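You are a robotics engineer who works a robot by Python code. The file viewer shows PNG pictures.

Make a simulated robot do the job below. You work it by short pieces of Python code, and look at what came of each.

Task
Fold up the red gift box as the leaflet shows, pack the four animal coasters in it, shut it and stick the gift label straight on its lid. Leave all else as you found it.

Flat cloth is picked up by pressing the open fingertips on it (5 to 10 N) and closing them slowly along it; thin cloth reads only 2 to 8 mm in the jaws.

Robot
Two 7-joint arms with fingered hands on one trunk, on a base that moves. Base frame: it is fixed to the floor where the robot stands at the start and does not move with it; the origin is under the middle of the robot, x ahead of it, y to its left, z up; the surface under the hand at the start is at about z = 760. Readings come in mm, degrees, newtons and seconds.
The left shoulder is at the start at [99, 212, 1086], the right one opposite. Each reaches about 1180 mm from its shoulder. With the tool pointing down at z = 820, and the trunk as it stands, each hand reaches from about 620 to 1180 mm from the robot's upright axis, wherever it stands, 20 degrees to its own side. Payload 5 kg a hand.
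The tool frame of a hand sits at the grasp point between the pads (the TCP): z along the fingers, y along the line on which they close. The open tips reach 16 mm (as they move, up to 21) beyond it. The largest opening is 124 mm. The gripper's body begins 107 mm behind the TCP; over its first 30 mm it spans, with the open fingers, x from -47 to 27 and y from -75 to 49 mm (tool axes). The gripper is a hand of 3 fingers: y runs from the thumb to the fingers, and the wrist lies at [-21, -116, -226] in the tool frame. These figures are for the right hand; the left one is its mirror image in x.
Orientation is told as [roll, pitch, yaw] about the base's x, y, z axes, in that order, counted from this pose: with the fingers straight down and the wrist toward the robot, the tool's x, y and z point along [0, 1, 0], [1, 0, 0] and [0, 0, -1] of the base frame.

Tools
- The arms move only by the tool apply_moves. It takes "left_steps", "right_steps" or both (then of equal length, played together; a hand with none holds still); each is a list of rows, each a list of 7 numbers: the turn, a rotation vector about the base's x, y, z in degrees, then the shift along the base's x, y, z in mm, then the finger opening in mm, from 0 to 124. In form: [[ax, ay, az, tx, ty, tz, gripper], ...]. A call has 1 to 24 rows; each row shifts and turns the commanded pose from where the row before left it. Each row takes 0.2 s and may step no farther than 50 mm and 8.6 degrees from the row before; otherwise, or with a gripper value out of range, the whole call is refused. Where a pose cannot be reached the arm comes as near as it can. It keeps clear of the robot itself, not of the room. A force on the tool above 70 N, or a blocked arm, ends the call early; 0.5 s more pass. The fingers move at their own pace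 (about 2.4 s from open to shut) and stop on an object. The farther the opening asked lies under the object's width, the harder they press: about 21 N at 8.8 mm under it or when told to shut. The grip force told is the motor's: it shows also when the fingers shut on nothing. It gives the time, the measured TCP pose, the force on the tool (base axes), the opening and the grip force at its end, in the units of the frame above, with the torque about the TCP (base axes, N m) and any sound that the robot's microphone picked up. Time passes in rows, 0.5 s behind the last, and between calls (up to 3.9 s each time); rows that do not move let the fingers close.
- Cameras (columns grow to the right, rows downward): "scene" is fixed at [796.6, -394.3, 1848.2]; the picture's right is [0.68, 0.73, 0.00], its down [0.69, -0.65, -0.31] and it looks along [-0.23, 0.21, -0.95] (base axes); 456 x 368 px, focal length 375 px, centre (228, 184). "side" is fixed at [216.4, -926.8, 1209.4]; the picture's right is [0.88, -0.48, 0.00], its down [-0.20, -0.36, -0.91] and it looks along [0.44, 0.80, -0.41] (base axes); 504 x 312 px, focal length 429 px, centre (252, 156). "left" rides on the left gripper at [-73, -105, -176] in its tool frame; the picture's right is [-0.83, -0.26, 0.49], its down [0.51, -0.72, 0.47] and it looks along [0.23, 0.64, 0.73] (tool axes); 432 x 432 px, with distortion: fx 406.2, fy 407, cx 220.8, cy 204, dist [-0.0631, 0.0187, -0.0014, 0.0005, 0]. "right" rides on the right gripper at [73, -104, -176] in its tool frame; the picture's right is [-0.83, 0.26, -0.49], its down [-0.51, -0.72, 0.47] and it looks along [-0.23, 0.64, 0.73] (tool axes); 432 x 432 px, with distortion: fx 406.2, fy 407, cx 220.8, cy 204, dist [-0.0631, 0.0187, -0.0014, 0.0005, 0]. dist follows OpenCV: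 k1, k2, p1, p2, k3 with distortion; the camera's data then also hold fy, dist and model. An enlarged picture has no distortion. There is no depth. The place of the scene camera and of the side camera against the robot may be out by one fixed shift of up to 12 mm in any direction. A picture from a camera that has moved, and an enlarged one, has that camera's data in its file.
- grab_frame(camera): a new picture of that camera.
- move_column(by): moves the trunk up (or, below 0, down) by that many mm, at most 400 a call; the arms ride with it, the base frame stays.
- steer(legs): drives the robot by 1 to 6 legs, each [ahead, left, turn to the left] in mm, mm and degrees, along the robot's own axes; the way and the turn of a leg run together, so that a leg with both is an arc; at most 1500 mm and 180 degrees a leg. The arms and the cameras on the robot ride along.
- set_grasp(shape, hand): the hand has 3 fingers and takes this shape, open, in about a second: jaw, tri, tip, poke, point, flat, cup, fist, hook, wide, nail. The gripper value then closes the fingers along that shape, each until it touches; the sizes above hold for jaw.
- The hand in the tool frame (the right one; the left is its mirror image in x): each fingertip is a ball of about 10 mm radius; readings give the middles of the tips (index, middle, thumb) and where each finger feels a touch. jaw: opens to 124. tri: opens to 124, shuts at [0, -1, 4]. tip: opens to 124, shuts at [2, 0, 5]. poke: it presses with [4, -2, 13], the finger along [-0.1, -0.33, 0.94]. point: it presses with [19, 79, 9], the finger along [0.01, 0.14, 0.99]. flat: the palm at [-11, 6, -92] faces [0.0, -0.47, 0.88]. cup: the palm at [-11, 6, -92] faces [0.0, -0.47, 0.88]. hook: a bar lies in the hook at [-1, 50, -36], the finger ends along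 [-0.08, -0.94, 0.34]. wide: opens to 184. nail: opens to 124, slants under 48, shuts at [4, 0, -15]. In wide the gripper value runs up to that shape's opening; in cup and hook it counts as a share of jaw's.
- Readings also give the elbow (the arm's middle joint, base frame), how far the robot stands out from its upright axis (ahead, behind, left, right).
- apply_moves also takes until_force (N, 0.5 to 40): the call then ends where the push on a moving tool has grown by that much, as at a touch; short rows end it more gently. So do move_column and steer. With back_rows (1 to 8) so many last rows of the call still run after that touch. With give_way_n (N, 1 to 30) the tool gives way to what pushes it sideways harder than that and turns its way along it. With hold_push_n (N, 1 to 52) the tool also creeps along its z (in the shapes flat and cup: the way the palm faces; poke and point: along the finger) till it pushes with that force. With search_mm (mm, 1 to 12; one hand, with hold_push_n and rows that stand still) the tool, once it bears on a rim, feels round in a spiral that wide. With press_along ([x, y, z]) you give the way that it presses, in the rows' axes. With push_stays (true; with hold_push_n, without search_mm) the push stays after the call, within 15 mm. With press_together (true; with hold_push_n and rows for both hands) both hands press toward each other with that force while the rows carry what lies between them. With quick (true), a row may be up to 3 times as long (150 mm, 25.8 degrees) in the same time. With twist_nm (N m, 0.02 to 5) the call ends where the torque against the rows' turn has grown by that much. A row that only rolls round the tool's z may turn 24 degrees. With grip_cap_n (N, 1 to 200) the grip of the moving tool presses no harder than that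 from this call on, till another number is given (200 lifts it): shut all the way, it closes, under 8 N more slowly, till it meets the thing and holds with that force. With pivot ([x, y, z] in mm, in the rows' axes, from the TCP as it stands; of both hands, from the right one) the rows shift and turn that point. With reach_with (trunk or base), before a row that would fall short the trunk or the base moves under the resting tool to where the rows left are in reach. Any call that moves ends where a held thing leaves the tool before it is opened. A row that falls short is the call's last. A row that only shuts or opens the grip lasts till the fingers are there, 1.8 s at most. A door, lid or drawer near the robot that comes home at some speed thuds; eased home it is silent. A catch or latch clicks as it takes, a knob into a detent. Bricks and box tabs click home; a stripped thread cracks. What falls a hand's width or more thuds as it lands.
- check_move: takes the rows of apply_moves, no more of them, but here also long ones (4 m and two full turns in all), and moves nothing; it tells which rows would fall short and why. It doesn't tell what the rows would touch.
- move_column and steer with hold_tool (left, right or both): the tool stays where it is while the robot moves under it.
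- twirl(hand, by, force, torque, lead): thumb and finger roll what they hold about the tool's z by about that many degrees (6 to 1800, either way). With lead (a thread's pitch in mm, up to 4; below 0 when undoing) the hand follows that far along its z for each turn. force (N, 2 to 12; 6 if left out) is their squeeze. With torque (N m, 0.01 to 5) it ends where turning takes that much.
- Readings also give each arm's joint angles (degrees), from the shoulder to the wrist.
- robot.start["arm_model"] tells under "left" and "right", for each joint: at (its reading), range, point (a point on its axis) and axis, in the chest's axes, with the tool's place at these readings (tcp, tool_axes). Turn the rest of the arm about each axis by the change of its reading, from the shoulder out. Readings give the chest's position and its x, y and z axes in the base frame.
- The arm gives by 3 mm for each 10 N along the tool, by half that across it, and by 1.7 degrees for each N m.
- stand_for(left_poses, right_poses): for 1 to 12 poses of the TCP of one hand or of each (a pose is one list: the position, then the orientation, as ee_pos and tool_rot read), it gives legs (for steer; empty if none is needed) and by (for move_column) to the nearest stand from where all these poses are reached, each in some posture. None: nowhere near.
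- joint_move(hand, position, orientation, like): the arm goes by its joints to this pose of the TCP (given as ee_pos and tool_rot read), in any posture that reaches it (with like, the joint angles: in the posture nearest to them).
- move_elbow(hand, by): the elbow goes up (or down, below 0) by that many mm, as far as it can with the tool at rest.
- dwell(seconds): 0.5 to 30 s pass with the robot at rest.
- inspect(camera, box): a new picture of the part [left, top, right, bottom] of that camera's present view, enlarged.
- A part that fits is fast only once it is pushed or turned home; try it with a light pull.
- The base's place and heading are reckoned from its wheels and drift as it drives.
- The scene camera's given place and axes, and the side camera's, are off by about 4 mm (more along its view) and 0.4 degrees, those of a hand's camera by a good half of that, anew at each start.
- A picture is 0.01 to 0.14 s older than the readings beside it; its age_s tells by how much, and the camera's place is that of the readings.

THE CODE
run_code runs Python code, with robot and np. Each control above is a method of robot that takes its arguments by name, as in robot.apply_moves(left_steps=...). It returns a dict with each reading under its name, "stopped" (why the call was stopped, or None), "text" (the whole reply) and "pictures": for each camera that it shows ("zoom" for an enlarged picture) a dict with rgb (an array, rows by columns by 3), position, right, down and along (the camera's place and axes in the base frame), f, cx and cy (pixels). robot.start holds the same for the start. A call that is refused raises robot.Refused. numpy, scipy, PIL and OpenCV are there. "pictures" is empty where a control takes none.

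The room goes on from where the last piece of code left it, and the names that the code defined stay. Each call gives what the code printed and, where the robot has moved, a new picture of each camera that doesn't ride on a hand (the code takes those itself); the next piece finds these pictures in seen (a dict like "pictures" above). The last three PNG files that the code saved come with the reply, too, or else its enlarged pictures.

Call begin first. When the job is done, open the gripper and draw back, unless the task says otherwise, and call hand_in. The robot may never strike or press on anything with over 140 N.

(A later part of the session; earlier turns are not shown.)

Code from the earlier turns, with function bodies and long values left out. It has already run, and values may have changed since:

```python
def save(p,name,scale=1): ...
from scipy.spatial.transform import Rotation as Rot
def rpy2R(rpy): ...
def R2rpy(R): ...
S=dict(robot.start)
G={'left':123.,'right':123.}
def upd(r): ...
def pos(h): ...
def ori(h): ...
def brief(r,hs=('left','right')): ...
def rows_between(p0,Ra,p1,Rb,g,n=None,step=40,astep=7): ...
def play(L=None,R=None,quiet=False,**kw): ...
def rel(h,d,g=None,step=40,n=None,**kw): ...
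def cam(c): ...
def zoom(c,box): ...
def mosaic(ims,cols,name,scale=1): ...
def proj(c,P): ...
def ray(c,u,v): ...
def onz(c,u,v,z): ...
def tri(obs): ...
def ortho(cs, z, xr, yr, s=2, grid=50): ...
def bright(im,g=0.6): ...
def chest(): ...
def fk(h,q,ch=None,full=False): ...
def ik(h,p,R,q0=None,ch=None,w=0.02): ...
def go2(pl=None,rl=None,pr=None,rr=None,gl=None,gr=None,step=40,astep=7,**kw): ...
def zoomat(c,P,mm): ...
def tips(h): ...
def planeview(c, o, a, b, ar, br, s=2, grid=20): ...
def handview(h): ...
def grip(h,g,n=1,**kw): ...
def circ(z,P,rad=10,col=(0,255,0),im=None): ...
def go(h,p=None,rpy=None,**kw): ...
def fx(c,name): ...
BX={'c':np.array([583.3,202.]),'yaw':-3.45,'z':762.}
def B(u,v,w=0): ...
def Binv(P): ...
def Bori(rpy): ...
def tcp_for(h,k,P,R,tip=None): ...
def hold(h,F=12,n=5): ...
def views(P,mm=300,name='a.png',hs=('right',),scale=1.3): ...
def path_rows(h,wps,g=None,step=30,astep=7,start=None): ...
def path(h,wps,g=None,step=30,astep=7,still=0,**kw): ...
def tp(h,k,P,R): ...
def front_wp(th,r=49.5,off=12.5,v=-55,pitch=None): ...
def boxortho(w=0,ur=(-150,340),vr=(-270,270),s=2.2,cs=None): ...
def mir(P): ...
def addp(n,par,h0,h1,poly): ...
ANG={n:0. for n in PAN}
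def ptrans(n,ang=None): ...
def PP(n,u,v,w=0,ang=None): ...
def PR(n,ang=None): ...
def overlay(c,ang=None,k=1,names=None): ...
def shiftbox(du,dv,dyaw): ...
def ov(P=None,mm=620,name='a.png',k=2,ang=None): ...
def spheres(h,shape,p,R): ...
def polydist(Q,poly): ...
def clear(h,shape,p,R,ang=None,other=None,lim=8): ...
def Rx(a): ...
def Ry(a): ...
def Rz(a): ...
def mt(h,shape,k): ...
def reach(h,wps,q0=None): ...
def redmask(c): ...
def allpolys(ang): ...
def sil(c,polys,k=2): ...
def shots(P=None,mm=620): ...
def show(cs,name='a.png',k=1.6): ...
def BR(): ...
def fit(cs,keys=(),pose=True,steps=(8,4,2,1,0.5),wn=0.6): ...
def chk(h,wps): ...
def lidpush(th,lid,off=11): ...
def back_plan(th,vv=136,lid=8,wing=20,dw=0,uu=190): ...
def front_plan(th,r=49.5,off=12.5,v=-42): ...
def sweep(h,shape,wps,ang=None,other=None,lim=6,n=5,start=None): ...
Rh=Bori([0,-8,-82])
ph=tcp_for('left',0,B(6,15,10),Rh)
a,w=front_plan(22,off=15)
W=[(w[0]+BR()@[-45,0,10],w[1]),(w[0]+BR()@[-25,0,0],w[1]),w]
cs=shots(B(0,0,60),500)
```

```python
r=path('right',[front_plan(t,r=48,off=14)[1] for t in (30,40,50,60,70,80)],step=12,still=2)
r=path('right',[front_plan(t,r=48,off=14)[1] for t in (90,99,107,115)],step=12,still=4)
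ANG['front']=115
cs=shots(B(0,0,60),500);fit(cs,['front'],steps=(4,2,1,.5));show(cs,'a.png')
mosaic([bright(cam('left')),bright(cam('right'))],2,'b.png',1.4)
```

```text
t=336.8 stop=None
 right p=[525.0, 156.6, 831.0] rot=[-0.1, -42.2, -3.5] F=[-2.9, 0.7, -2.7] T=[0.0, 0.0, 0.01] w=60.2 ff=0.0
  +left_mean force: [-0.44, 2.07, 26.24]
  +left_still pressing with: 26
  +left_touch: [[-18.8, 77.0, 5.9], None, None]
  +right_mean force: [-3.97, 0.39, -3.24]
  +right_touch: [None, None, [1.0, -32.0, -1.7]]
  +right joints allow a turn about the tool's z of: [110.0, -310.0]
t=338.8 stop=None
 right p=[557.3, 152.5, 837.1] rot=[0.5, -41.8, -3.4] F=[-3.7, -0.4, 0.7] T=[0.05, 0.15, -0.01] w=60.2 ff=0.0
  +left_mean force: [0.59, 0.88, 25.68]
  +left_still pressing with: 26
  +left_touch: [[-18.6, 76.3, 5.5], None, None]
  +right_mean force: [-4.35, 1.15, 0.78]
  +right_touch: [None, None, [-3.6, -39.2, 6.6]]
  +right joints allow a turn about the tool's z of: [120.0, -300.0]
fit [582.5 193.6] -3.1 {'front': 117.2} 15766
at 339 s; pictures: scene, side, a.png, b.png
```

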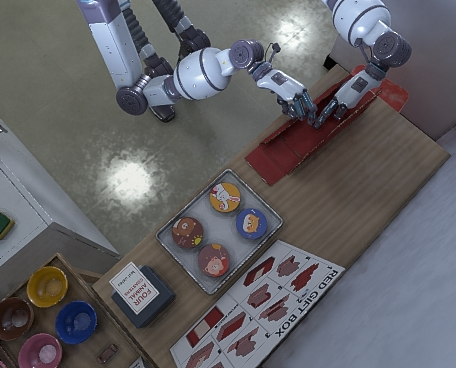

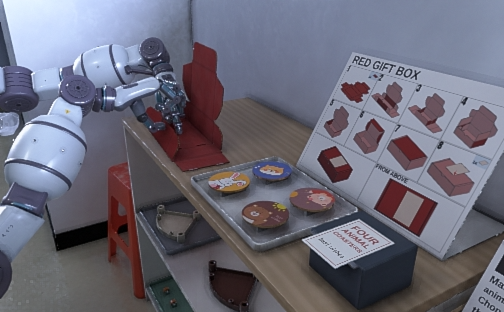

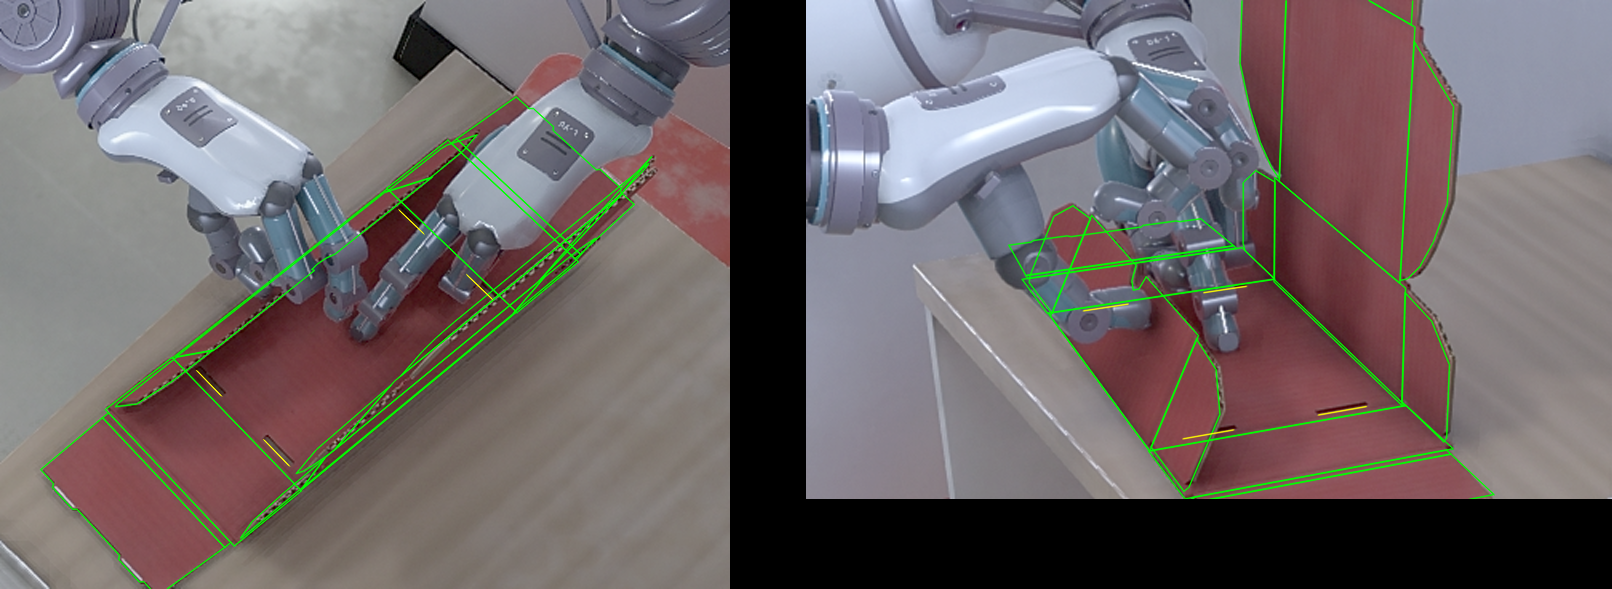

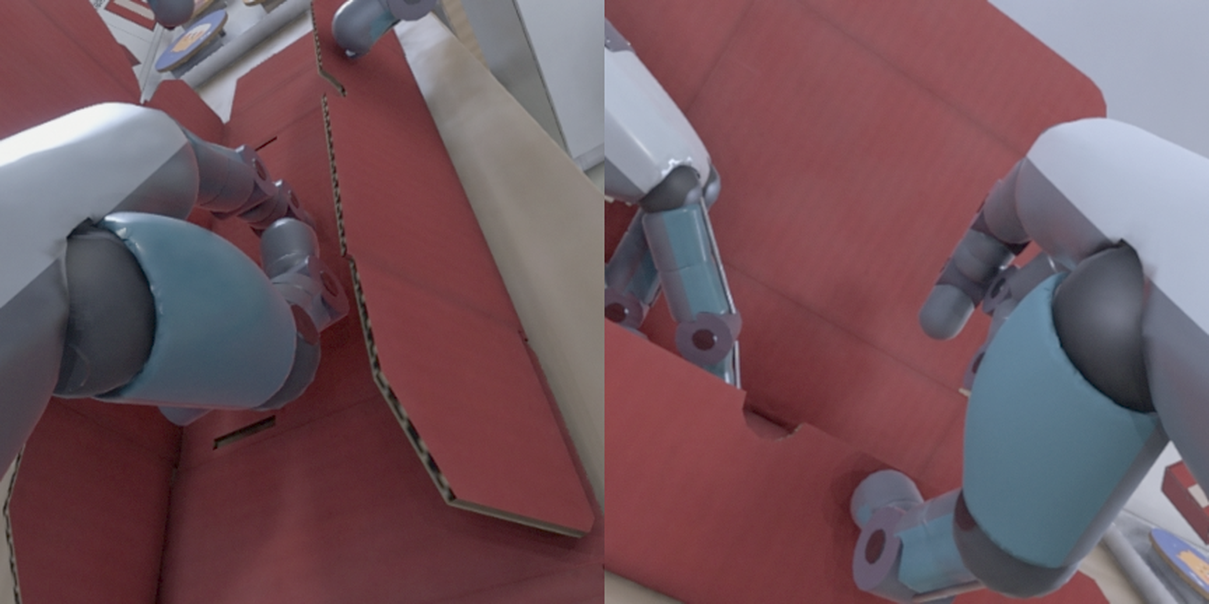

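```python
r=path('right',[front_plan(t,r=48,off=14)[1] for t in (118,121)],step=12,still=6,quiet=True)
r=path('right',[front_plan(t,r=48,off=14)[1] for t in (110,100,90,80,70)],step=12,still=3)
ANG['front']=88
cs=shots(B(0,0,60),500);fit(cs,['front'],steps=(4,2,1,.5));show(cs,'a.png')
mosaic([bright(cam('left')),bright(cam('right'))],2,'b.png',1.4)
```

```text
t=342.4 stop=None
 right p=[521.8, 152.3, 821.2] rot=[-0.2, -42.2, -3.1] F=[-0.4, -0.2, -0.2] T=[0.0, 0.01, 0.02] w=59.5 ff=0.2
  +left_mean force: [0.46, 1.56, 26.51]
  +left_still pressing with: 26
  +left_touch: [[-19.1, 77.1, 6.6], None, None]
  +right_mean force: [-0.11, -0.33, -0.07]
  +right joints allow a turn about the tool's z of: [110.0, -310.0]
fit [582.5 194.1] -3.1 {'front': 91.0} 14382
at 342 s; pictures: scene, side, a.png, b.png
```

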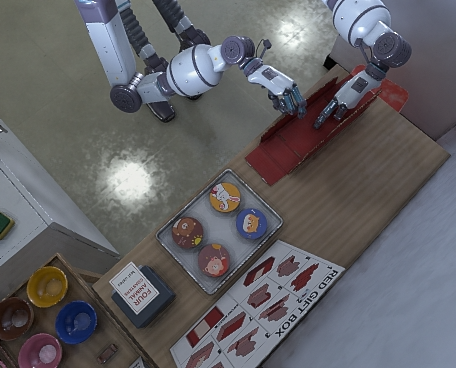

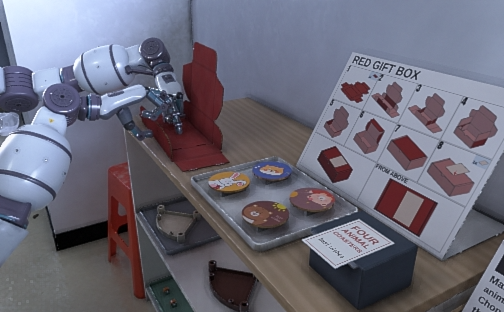

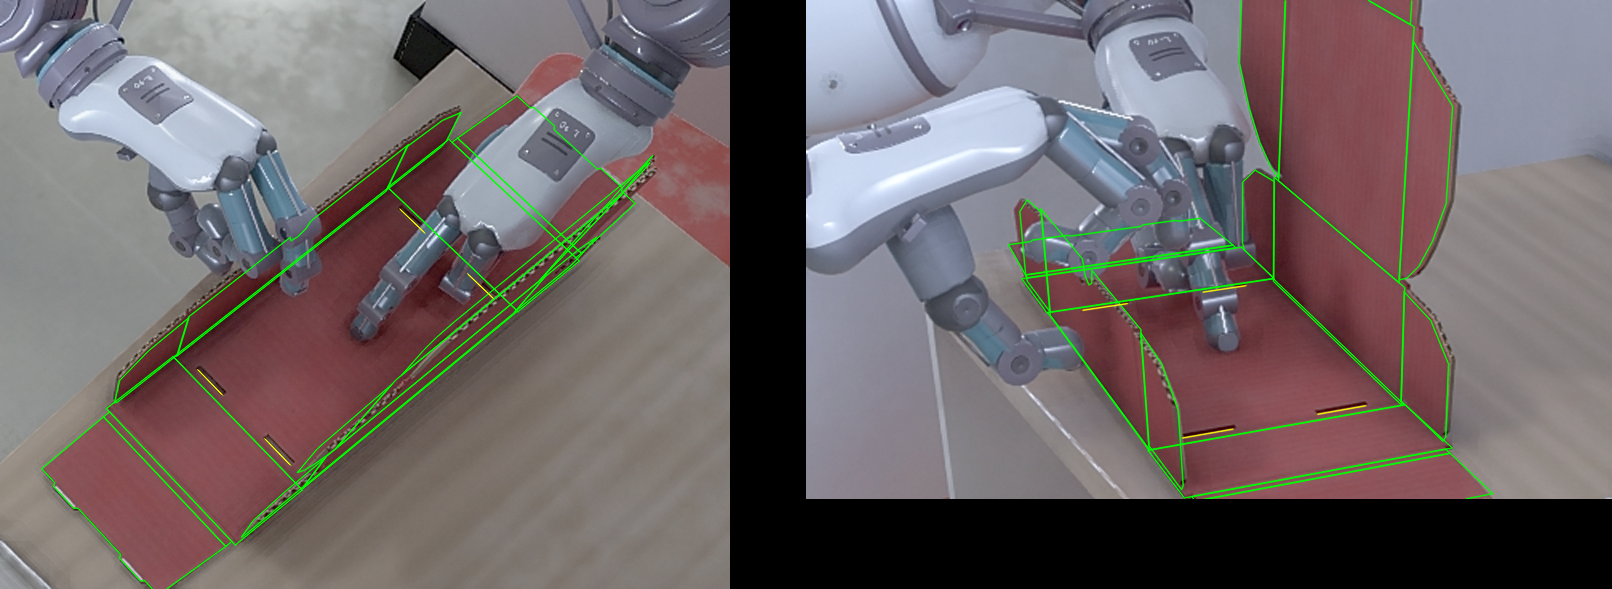

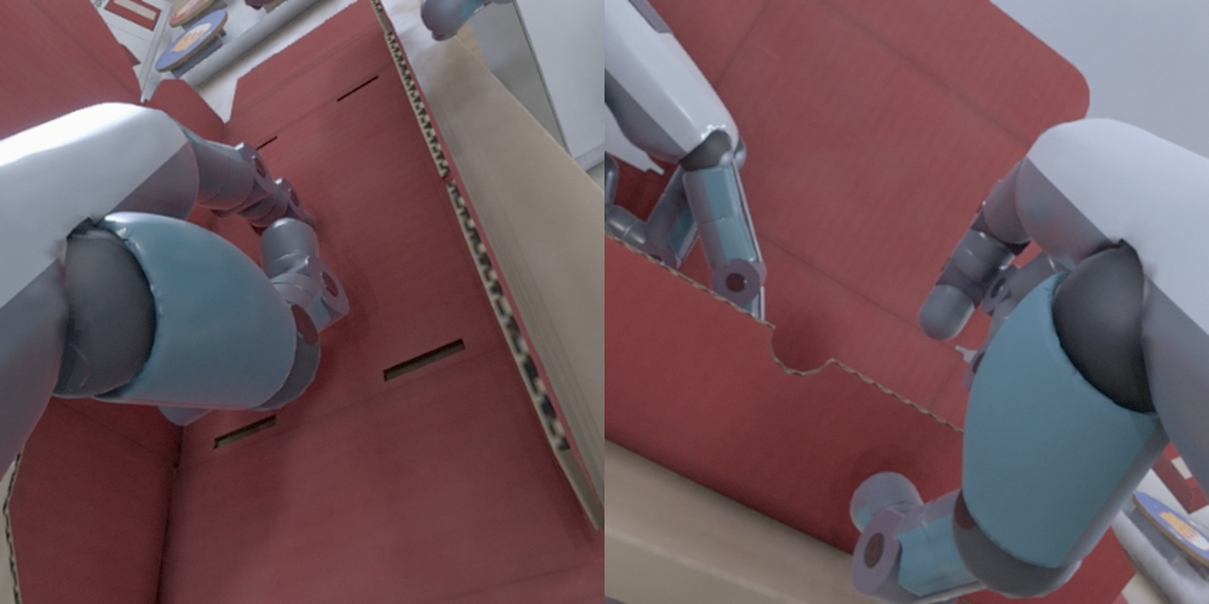

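```python
ANG['front']=90.5
go('right',pos('right')+[-60,-40,40],quiet=True)
go('right',[420,20,880],[0,-25,25],quiet=True)
upd(robot.set_grasp(shape='point',hand='right'));G['right']=0
def ear_plan(h,name,th,yaw,pit=-25,off=12,r=44,hh=26):
    a=dict(ANG);a[name]=th;sg=1 if name[-1]=='L' else -1;fb=-1 if name[0]=='f' else 1
    R=Bori([0,pit,yaw])
    return a,(tcp_for(h,0,PP(name,fb*(66.5+hh),sg*(104.5+r),-off,a),R,mt(h,'point',0)),R)
oth=('left','point',pos('left'),ori('left'))
FE=[(0,30),(15,35),(30,42),(45,50),(60,58),(75,66),(90,74),(102,80),(114,85)]
for th,yw in FE[::2]:
    a,w=ear_plan('right','feR',th,yw);print(th,clear('right','point',*w,a,oth,lim=12))
ANG['feR']=82
BE=[(0,115),(15,112),(30,108),(45,102),(60,95),(75,88),(90,82),(102,78),(114,75)]
for th,yw in BE[::2]:
    a,w=ear_plan('right','beR',th,yw);print(th,clear('right','point',*w,a,oth,lim=12))
print(reach('right',[ear_plan('right','feR',*x)[1] for x in FE[::4]]+[ear_plan('right','beR',*x)[1] for x in BE[::4]]))
ANG['feR']=0
```

```text
0 ix2/feR:0 ix1/feR:10
30 ix2/feR:0 ix1/feR:12
60 ix2/feR:0 md1/inR:11 md2/inR:12
90 ix2/feR:0 ix1/feR:12
114 ix2/feR:0 ix1/feR:11
0 wrist/leaflet:-1 ix2/beR:0 ix1/beR:4
30 ix2/beR:0 ix1/beR:8
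60 ix2/beR:0 ix1/beR:11
90 ix2/beR:0 ix1/beR:12
114 ix2/beR:0
(['e0 m17 el[-48, -400, 820]', 'e0 m40 el[26, -371, 821]', 'e0 m43 el[139, -305, 845]', 'e32 m7 el[311, -119, 1019]', 'e0 m29 el[219, -258, 907]', 'e0 m49 el[137, -298, 835]'], array([ 75.5735625 ,  35.25438537, -31.3900276 ,  80.61082471,
        97.27323314, -65.11503402, -57.77483241]))
at 347 s; pictures: scene, side
```

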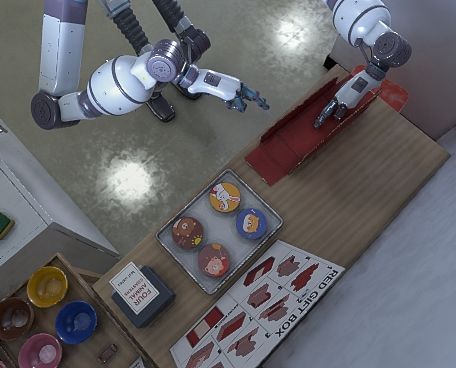

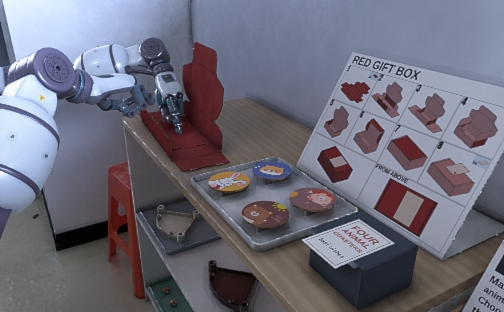

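```python
kw=dict(pit=-20,hh=28)
w0=ear_plan('right','feR',0,30,off=35,**kw)[1]
W=[(w0[0]+[-10,0,40],w0[1]),w0]
sweep('right','point',W,other=oth);path('right',W,quiet=True)
r=path('right',[ear_plan('right','feR',*x,**kw)[1] for x in FE],step=14,still=4)
ANG['feR']=114
cs=shots(B(0,-70,40),350);fit(cs,['feR'],pose=False,steps=(4,2,1));show(cs,'a.png')
r=path('right',[ear_plan('right','feR',*x,**kw)[1] for x in [(102,82),(90,78),(75,75),(60,72)]],step=14,still=2)
ANG['feR']=82
cs=shots(B(0,-70,40),350);fit(cs,['feR','front'],pose=False,steps=(4,2,1));show(cs,'b.png')
```

```text
t=353.2 stop=None
 right p=[565.8, 21.8, 763.5] rot=[-0.2, -19.9, 82.0] F=[-0.8, -0.7, 1.2] T=[0.01, 0.02, -0.02] w=0.0 ff=0.1
  +left_mean force: [-0.04, 0.83, 26.9]
  +left_still pressing with: 26
  +left_touch: [[-19.0, 75.7, 5.3], None, None]
  +right_mean force: [0.23, -0.87, 0.04]
  +right_touch: [[24.9, 85.2, 7.1], None, None]
  +right joints allow a turn about the tool's z of: [210.0, -120.0]
fit [582.5 194.1] -3.1 {'feR': 108.0} 61942
t=354.7 stop=None
 right p=[532.2, -14.6, 761.7] rot=[0.1, -19.9, 69.1] F=[1.0, 0.4, -0.2] T=[-0.05, 0.0, -0.02] w=118.9 ff=0.1
  +left_mean force: [-0.24, 1.23, 26.2]
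  +left_still pressing with: 26
  +left_touch: [[-19.0, 75.6, 6.0], None, None]
  +right_mean force: [-0.33, -0.13, -0.16]
  +right joints allow a turn about the tool's z of: [190.0, -140.0]
fit [582.5 194.1] -3.1 {'feR': 80.5, 'front': 88.0} 48899
at 355 s; pictures: scene, side, a.png, b.png
```

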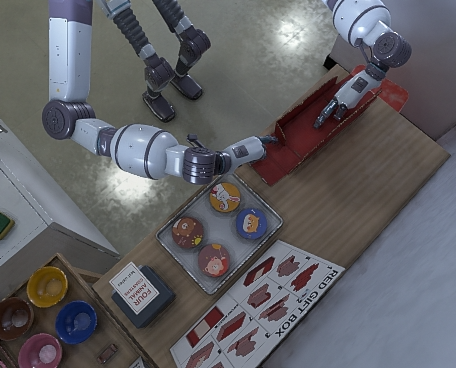

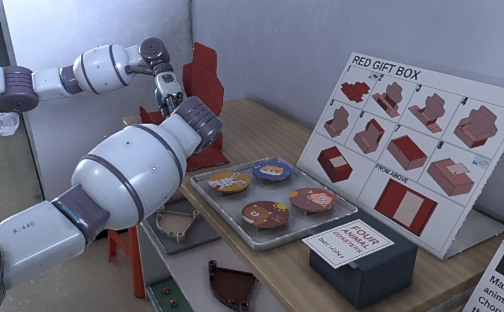

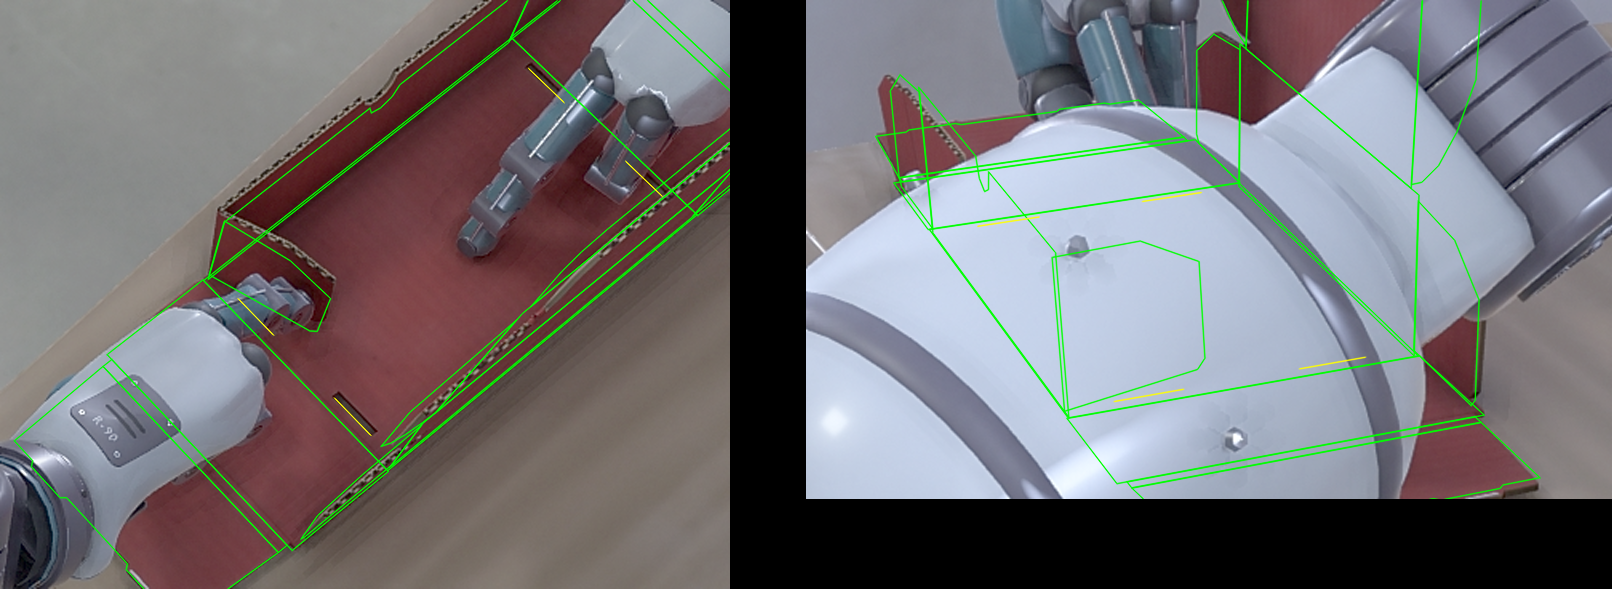

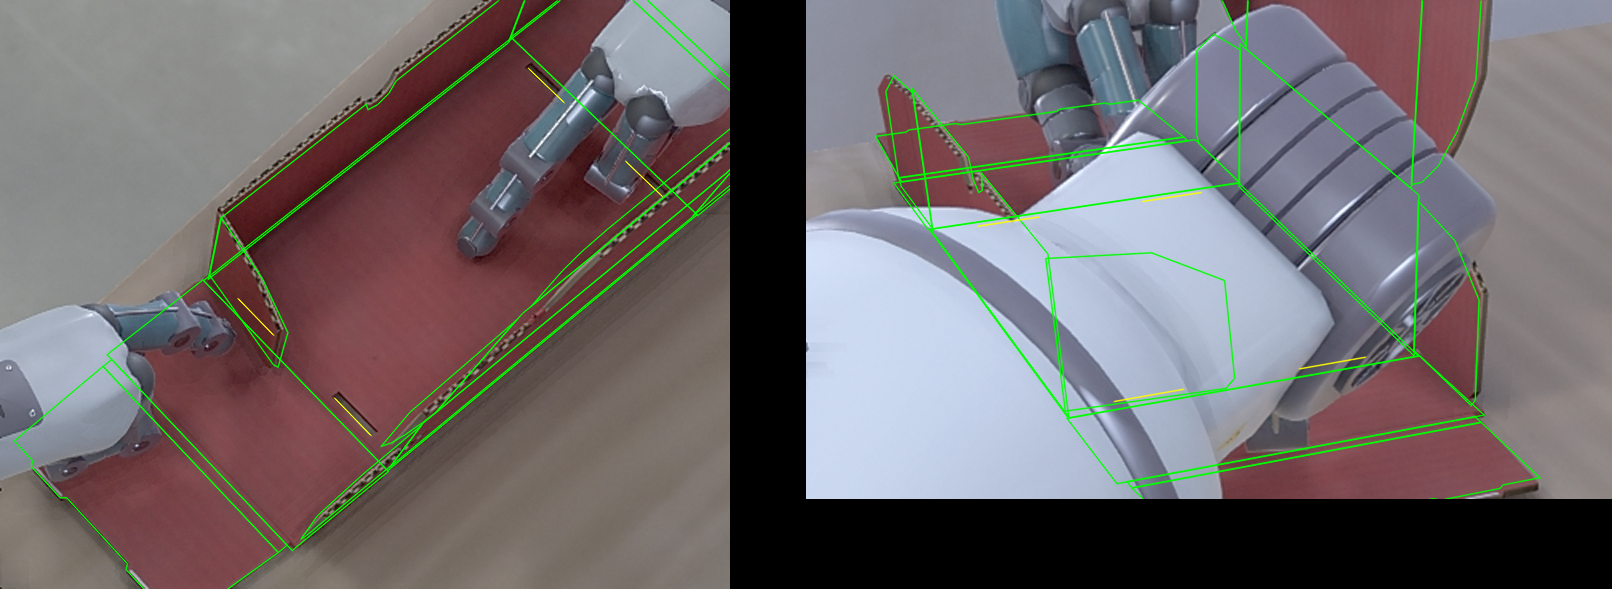

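```python
ANG.update(feR=79,front=88,back=85.5,lid=-2)
kw=dict(pit=-20,hh=28,r=46)
BE=[(0,96),(15,96),(30,95),(45,93),(60,90),(75,86),(90,82),(102,79),(116,76)]
w0=ear_plan('right','beR',0,96,off=22,**kw)[1]
R1=Bori([0,-20,80])
W=[(tcp_for('right',0,B(-10,-200,55),R1),R1),(w0[0]+BR()@[0,-50,22],w0[1]),w0]
sweep('right','point',W,other=oth,lim=10)
print(reach('right',W));chk('right',W+[ear_plan('right','beR',*x,**kw)[1] for x in BE])
```

```text
(['e0 m42 el[117, -366, 889]', 'e0 m20 el[275, -218, 985]', 'e0 m24 el[276, -200, 965]'], array([101.93937593,  23.0739436 , -46.06744047,  31.74547904,
       107.27283694, -90.7556045 , -91.93418034]))
every row is in reach
right fingertips at the last pose, as now bent (base frame): [[600.0, 97.0, 793.0], [600.0, -12.0, 829.0], [581.0, 52.0, 810.0]]
at 355 s; pictures: scene, side
```

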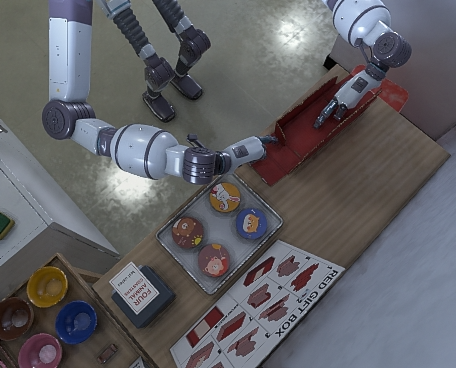

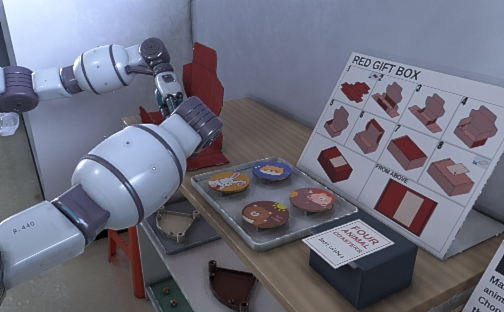

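```python
path('right',W,step=20)
save(bright(cam('right')),'c.png',1.3)
r=path('right',[ear_plan('right','beR',*x,**kw)[1] for x in BE],step=14,still=4)
ANG['beR']=114
cs=shots(B(0,-70,40),350);show(cs,'a.png')
R1=Bori([0,-20,75])
r=path('right',[ear_plan('right','beR',*x,**kw)[1] for x in [(102,77),(90,77),(75,77)]]+[(tcp_for('right',0,B(15,-150,40),R1),R1)],step=14,still=2)
go('right',[450,-60,900],[0,-25,40],quiet=True)
ANG['beR']=82
cs=shots(B(0,-70,40),350);fit(cs,['beR','back','lid','feR','front'],pose=False,steps=(2,1));show(cs,'b.png')
```

```text
t=358.0 stop=None
 right p=[684.9, -33.5, 763.7] rot=[0.0, -20.0, 92.8] F=[-0.3, 0.0, 0.5] T=[-0.04, -0.02, 0.03] w=118.9 ff=0.0
  +left_still pressing with: 26
  +left_touch: [[-18.7, 75.1, 6.7], None, None]
  +right joints allow a turn about the tool's z of: [230.0, -10.0]
t=361.8 stop=None
 right p=[596.1, 22.1, 764.0] rot=[0.1, -20.0, 72.9] F=[-0.3, -1.1, -0.3] T=[0.0, 0.0, 0.02] w=0.0 ff=0.1
  +left_mean force: [-0.16, 1.07, 26.86]
  +left_still pressing with: 26
  +left_touch: [[-19.8, 76.7, 5.5], None, None]
  +right_mean force: [-0.3, -0.69, -0.35]
  +right_touch: [[13.3, 88.4, 6.2], None, None]
  +right joints allow a turn about the tool's z of: [200.0, -130.0]
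t=363.6 stop=None
 right p=[586.5, -32.5, 774.3] rot=[0.0, -20.2, 71.9] F=[-0.2, 0.1, 0.0] T=[0.01, -0.02, -0.03] w=119.0 ff=0.0
  +left_mean force: [0.14, 1.39, 26.62]
  +left_still pressing with: 26
  +left_touch: [[-18.8, 76.3, 6.4], None, None]
  +right_mean force: [-0.22, 0.22, 0.27]
  +right joints allow a turn about the tool's z of: [200.0, -130.0]
fit [582.5 194.1] -3.1 {'beR': 79.2, 'back': 89.0, 'lid': 2.5, 'feR': 75.9, 'front': 88.0} 13507
at 365 s; pictures: scene, side, c.png, a.png, b.png
```

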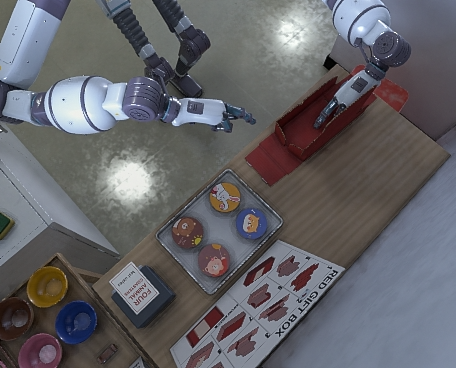

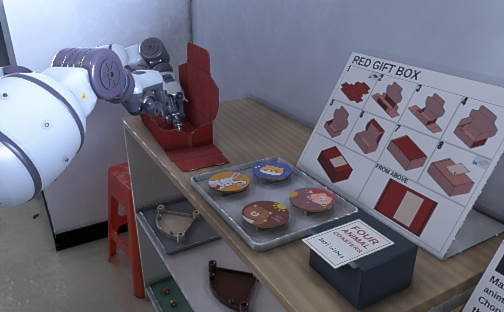

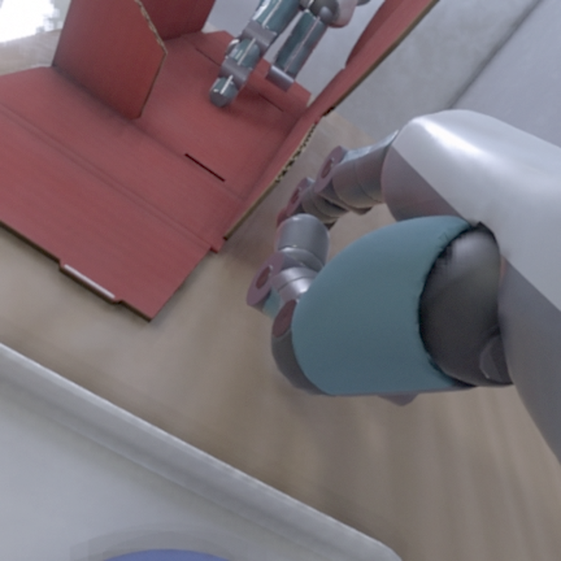

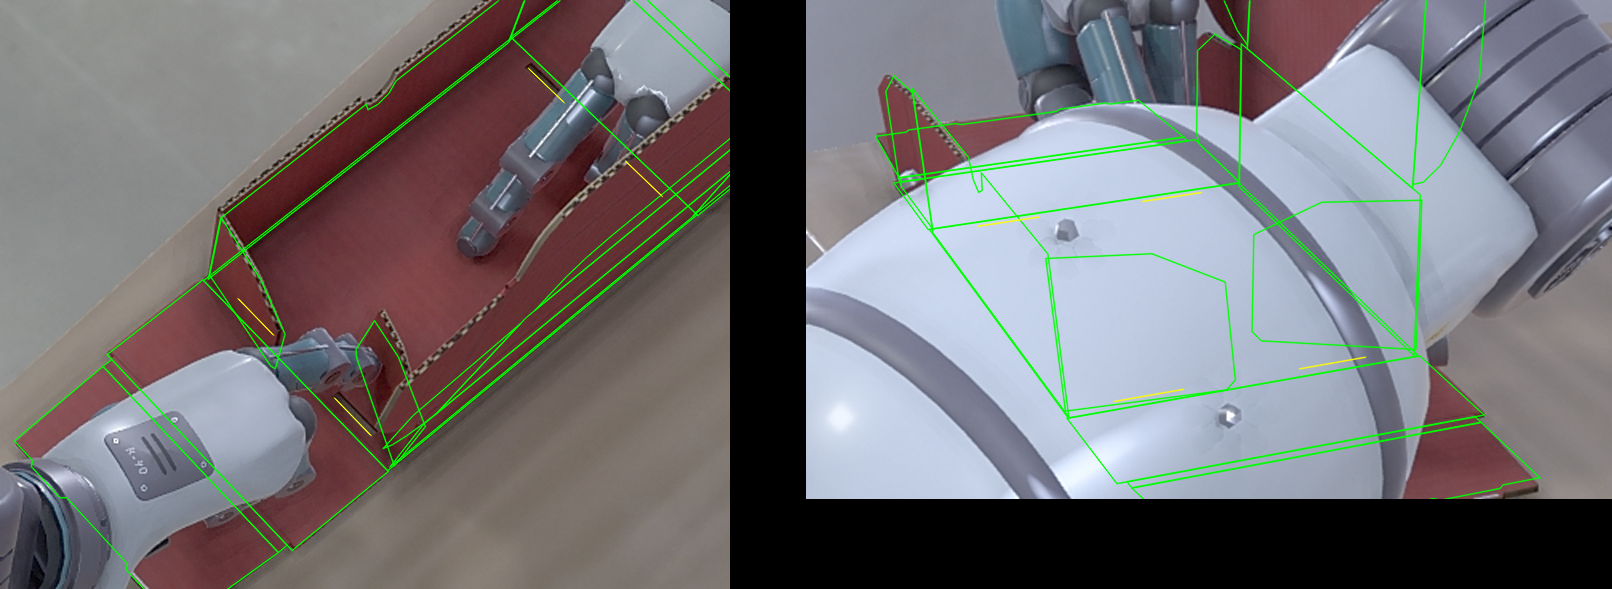

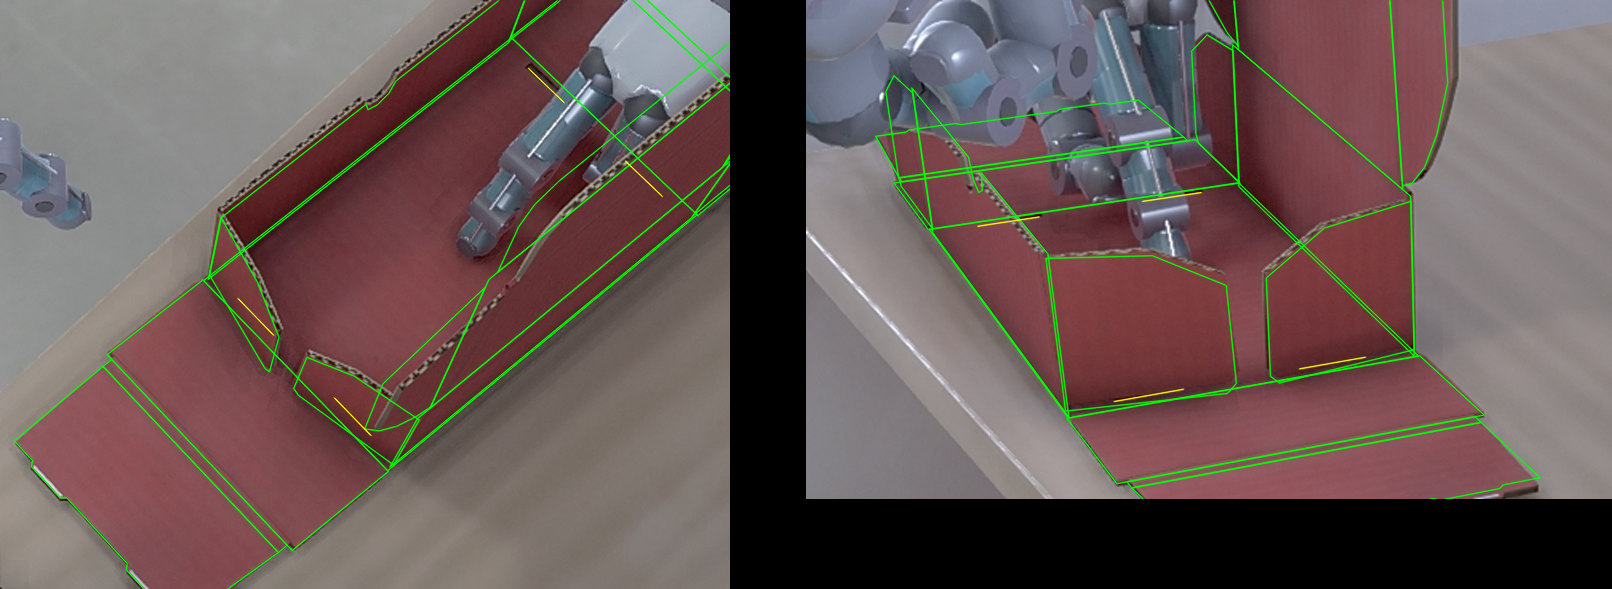

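```python
ANG.update(beR=79,back=89.5,lid=1,feR=78,front=88)
Rl=ori('left');W=[(pos('left')+[-4,0,30],Rl),(pos('left')+[-30,20,110],Rl),([480,400,900],rpy2R([0,-20,-40]))]
sweep('left','point',W);path('left',W,step=25,quiet=True)
cs=shots(B(0,0,80),620);fit(cs,['back','lid','front','wingL'],steps=(2,1,.5));show(cs,'a.png')
Rh=Bori([0,12,80]);ph=tcp_for('right',0,B(-2,0,10),Rh)
print(clear('right','point',ph,Rh,lim=20))
W=[(ph+[-50,-30,120],Rh),(ph+[-5,0,85],Rh),(ph+[0,0,14],Rh)]
sweep('right','point',W,lim=10);chk('right',W)
```

```text
seg 0 0.2 ix2/base:4
!! off [ -2.5   2.2 -17.5] None [64.5, 50.5, -18.3, 118.6, 66.6, -66.5, -1.5]
fit [581.4 198.6] -3.18 {'back': 89.9, 'lid': -0.2, 'front': 88.0, 'wingL': 8.4} 7185
ix2/base:1 ix2/table:3 wrist/wingR:14 wrist/lid:19
every row is in reach
right fingertips at the last pose, as now bent (base frame): [[580.0, 199.0, 791.0], [597.0, 123.0, 877.0], [569.0, 168.0, 831.0]]
at 368 s; pictures: scene, side, a.png
```

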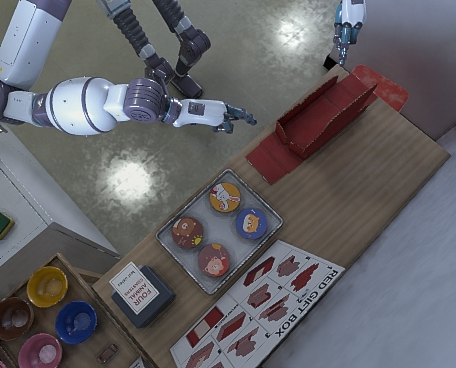

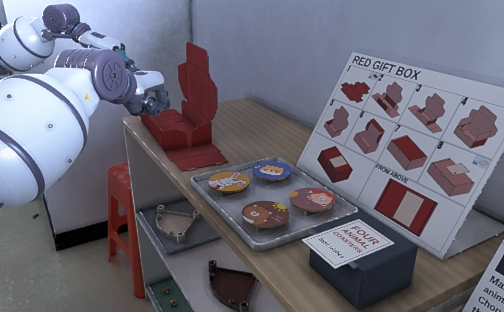

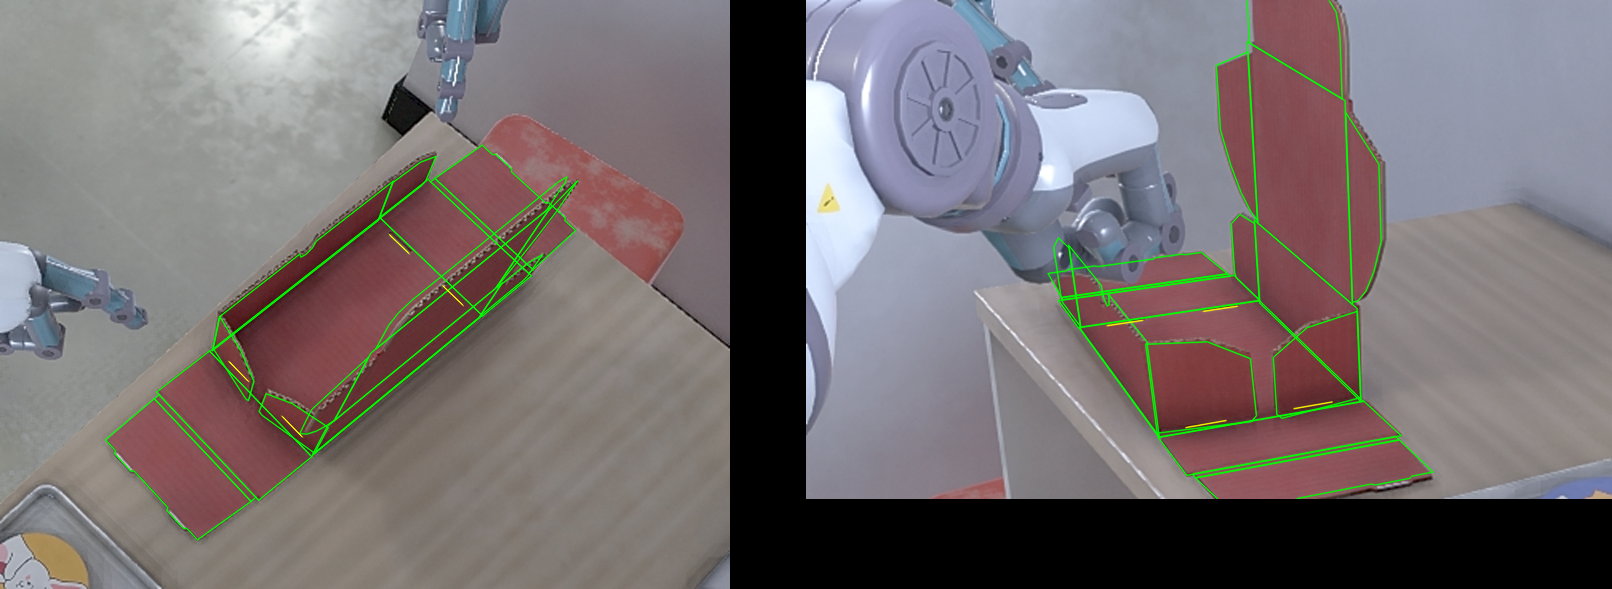

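```python
path('right',W,step=25)
r=rel('right',[0,0,-22],n=11,until_force=4);print(Binv(tips('right')[0]))
r=hold('right',16,8);print(Binv(tips('right')[0]))
cs=shots(B(0,0,80),620);fit(cs[:1],[],steps=(2,1,.5));show(cs,'a.png')
oth=('right','point',pos('right'),ori('right'))
kw=dict(pit=-20,hh=28)
FE=[(0,-30),(15,-35),(30,-42),(45,-50),(60,-58),(75,-66),(90,-74),(102,-80),(116,-85)]
for th,yw in FE[::2]:
    a,w=ear_plan('left','feL',th,yw,**kw);print(th,clear('left','point',*w,a,oth,lim=12))
w0=ear_plan('left','feL',0,-30,off=35,**kw)[1]
W=[(w0[0]+[-20,0,60],w0[1]),w0]
sweep('left','point',W,other=oth)
chk('left',W+[ear_plan('left','feL',*x,**kw)[1] for x in FE]);print(reach('left',[ear_plan('left','feL',*x,**kw)[1] for x in FE[::2]]))
```

```text
t=372.1 stop=None
 right p=[583.0, 119.3, 805.7] rot=[0.1, 11.7, 76.8] F=[0.1, 0.3, -0.4] T=[0.02, 0.02, 0.02] w=119.0 ff=0.1
  +right joints allow a turn about the tool's z of: [200.0, -130.0]
t=375.0 stop=stopped in row 11 (right hand): the force on the tool changed by as much as was asked; the commanded pose now lies on the row's line, as far along as the tool got
 right p=[582.0, 120.5, 788.3] rot=[0.2, 11.6, 76.8] F=[0.2, -0.6, -0.1] T=[0.11, -0.03, 0.01] w=0.1 ff=0.1
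  +right_touch: [[16.2, 84.2, 7.7], None, None]
  +right joints allow a turn about the tool's z of: [110.0, -130.0]
  +stopped in row 11 (right hand): the force on the tool changed by as much as was asked; the commanded pose now lies on the row's line, as far along as the tool got
[-0.40359881  0.25615172  9.54495749]
t=377.0 stop=None
 right p=[583.6, 121.7, 784.5] rot=[0.4, 9.4, 77.1] F=[-0.7, -4.1, 16.0] T=[1.21, -0.04, 0.09] w=0.1 ff=0.1
  +left_mean force: [-0.12, 0.15, -0.13]
  +right_mean force: [-1.09, -2.7, 12.7]
  +right_still pressing with: 16
  +right_touch: [[14.2, 85.0, 8.3], None, None]
  +right joints allow a turn about the tool's z of: [110.0, -130.0]
[1.15340981 1.67229177 9.19963181]
fit [581.9 203.1] -2.98 {} 9246
0 ix2/feL:0 ix1/feL:8
30 ix2/feL:0 ix1/feL:9
60 ix2/feL:0 ix1/feL:10
90 ix2/feL:0 ix1/feL:10
116 ix2/feL:0 ix1/feL:10
every row is in reach
left fingertips at the last pose, as now bent (base frame): [[565.0, 301.0, 791.0], [594.0, 407.0, 827.0], [559.0, 350.0, 807.0]]
(['e0 m23 el[-44, 783, 873]', 'e0 m34 el[-6, 780, 888]', 'e0 m48 el[52, 729, 852]', 'e0 m44 el[121, 694, 873]', 'e0 m36 el[166, 666, 896]'], array([ 86.24849156,  38.73649092, -43.15871211,  71.50744388,
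       109.62248475, -78.07496631, -72.28331331]))
at 377 s; pictures: scene, side, a.png
```

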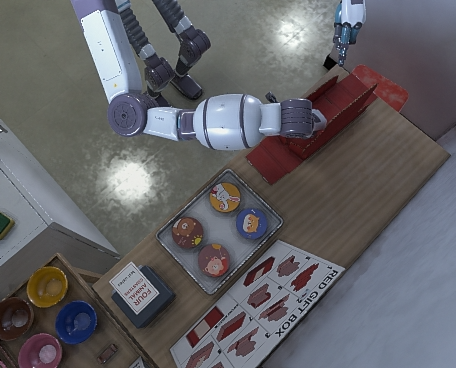

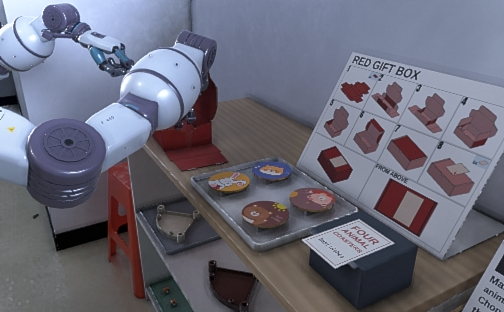

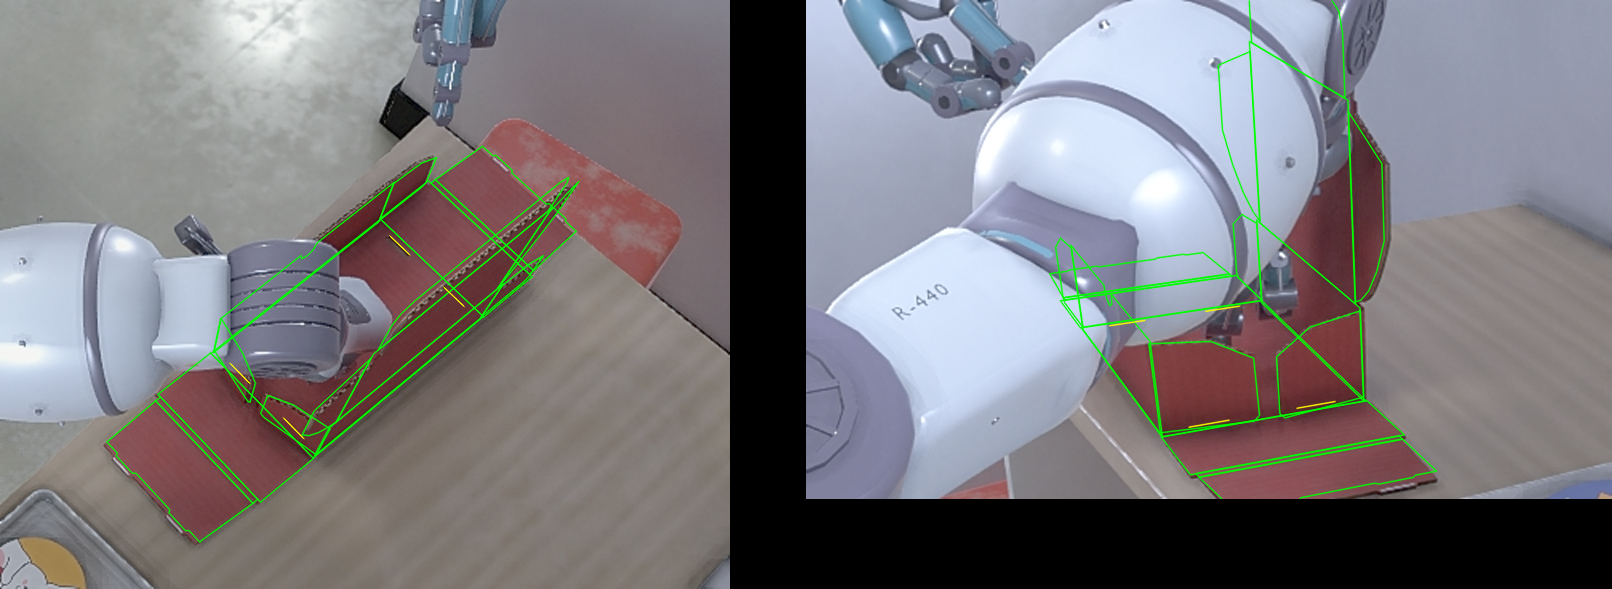

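```python
BX['c']=np.array([581.5,200.]);BX['yaw']=-3.1
w0=ear_plan('left','feL',0,-30,off=35,**kw)[1]
path('left',[(w0[0]+[-20,0,60],w0[1]),w0],quiet=True)
r=path('left',[ear_plan('left','feL',*x,**kw)[1] for x in FE],step=14,still=4)
print(S['left_elbow'])
r=path('left',[ear_plan('left','feL',*x,**kw)[1] for x in [(102,-82),(90,-78),(75,-75),(60,-72)]],step=14,still=2,quiet=True)
ANG['feL']=80
cs=shots(B(0,90,40),300);show(cs,'a.png');save(overlay(cam('left'),None,1.6),'b.png')
kw=dict(pit=-20,hh=28,r=46)
BE=[(0,-96),(15,-96),(30,-95),(45,-93),(60,-90),(75,-86),(90,-82),(102,-79),(116,-76)]
w0=ear_plan('left','beL',0,-96,off=22,**kw)[1]
R1=Bori([0,-20,-80])
W=[(tcp_for('left',0,B(-10,200,55),R1),R1),(w0[0]+BR()@[0,50,22],w0[1]),w0]
sweep('left','point',W,other=oth,lim=10)
for th,yw in BE[::2]:
    a,w=ear_plan('left','beL',th,yw,**kw);print(th,clear('left','point',*w,a,oth,lim=12))
print(reach('left',W));chk('left',W+[ear_plan('left','beL',*x,**kw)[1] for x in BE])
```

```text
t=384.1 stop=None
 left p=[583.2, 371.3, 763.5] rot=[-0.2, -20.0, -87.9] F=[0.2, 0.9, 0.8] T=[-0.03, 0.03, 0.0] w=118.8 ff=0.0
  +left_mean force: [0.25, 0.75, 0.44]
  +left_touch: [[-25.0, 84.4, 8.2], None, None]
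  +right_mean force: [-1.51, -4.66, 16.19]
  +right_still pressing with: 16
  +right_touch: [[16.0, 86.2, 6.9], None, None]
  +left joints allow a turn about the tool's z of: [110.0, -220.0]
[169.5, 632.1, 857.0]
0 ix2/beL:0 ix1/beL:2
30 ix2/beL:0 ix1/beL:6
60 ix2/beL:0 ix1/beL:9
90 ix2/beL:0 ix1/beL:10
116 ix2/beL:0 ix1/beL:10
(['e0 m33 el[151, 700, 920]', 'e23 m7 el[302, 517, 1039]', 'e16 m7 el[306, 493, 1026]'], array([ 110.29415611,   15.70449626,  -43.37092129,    9.12124699,
         99.62064491,  -96.8917621 , -107.80412645]))
left hand would fall short: row 2, 3, 4, 5 (row 2: the arm is stretched; short by 29.0 mm and 4.0 degrees; another posture of the arm reaches the last pose; with reach_with the robot looks for a place from which the rows are in reach)
left fingertips at the last pose, as now bent (base frame): [[606.0, 293.0, 789.0], [619.0, 403.0, 825.0], [593.0, 341.0, 805.0]]
at 386 s; pictures: scene, side, a.png, b.png
```

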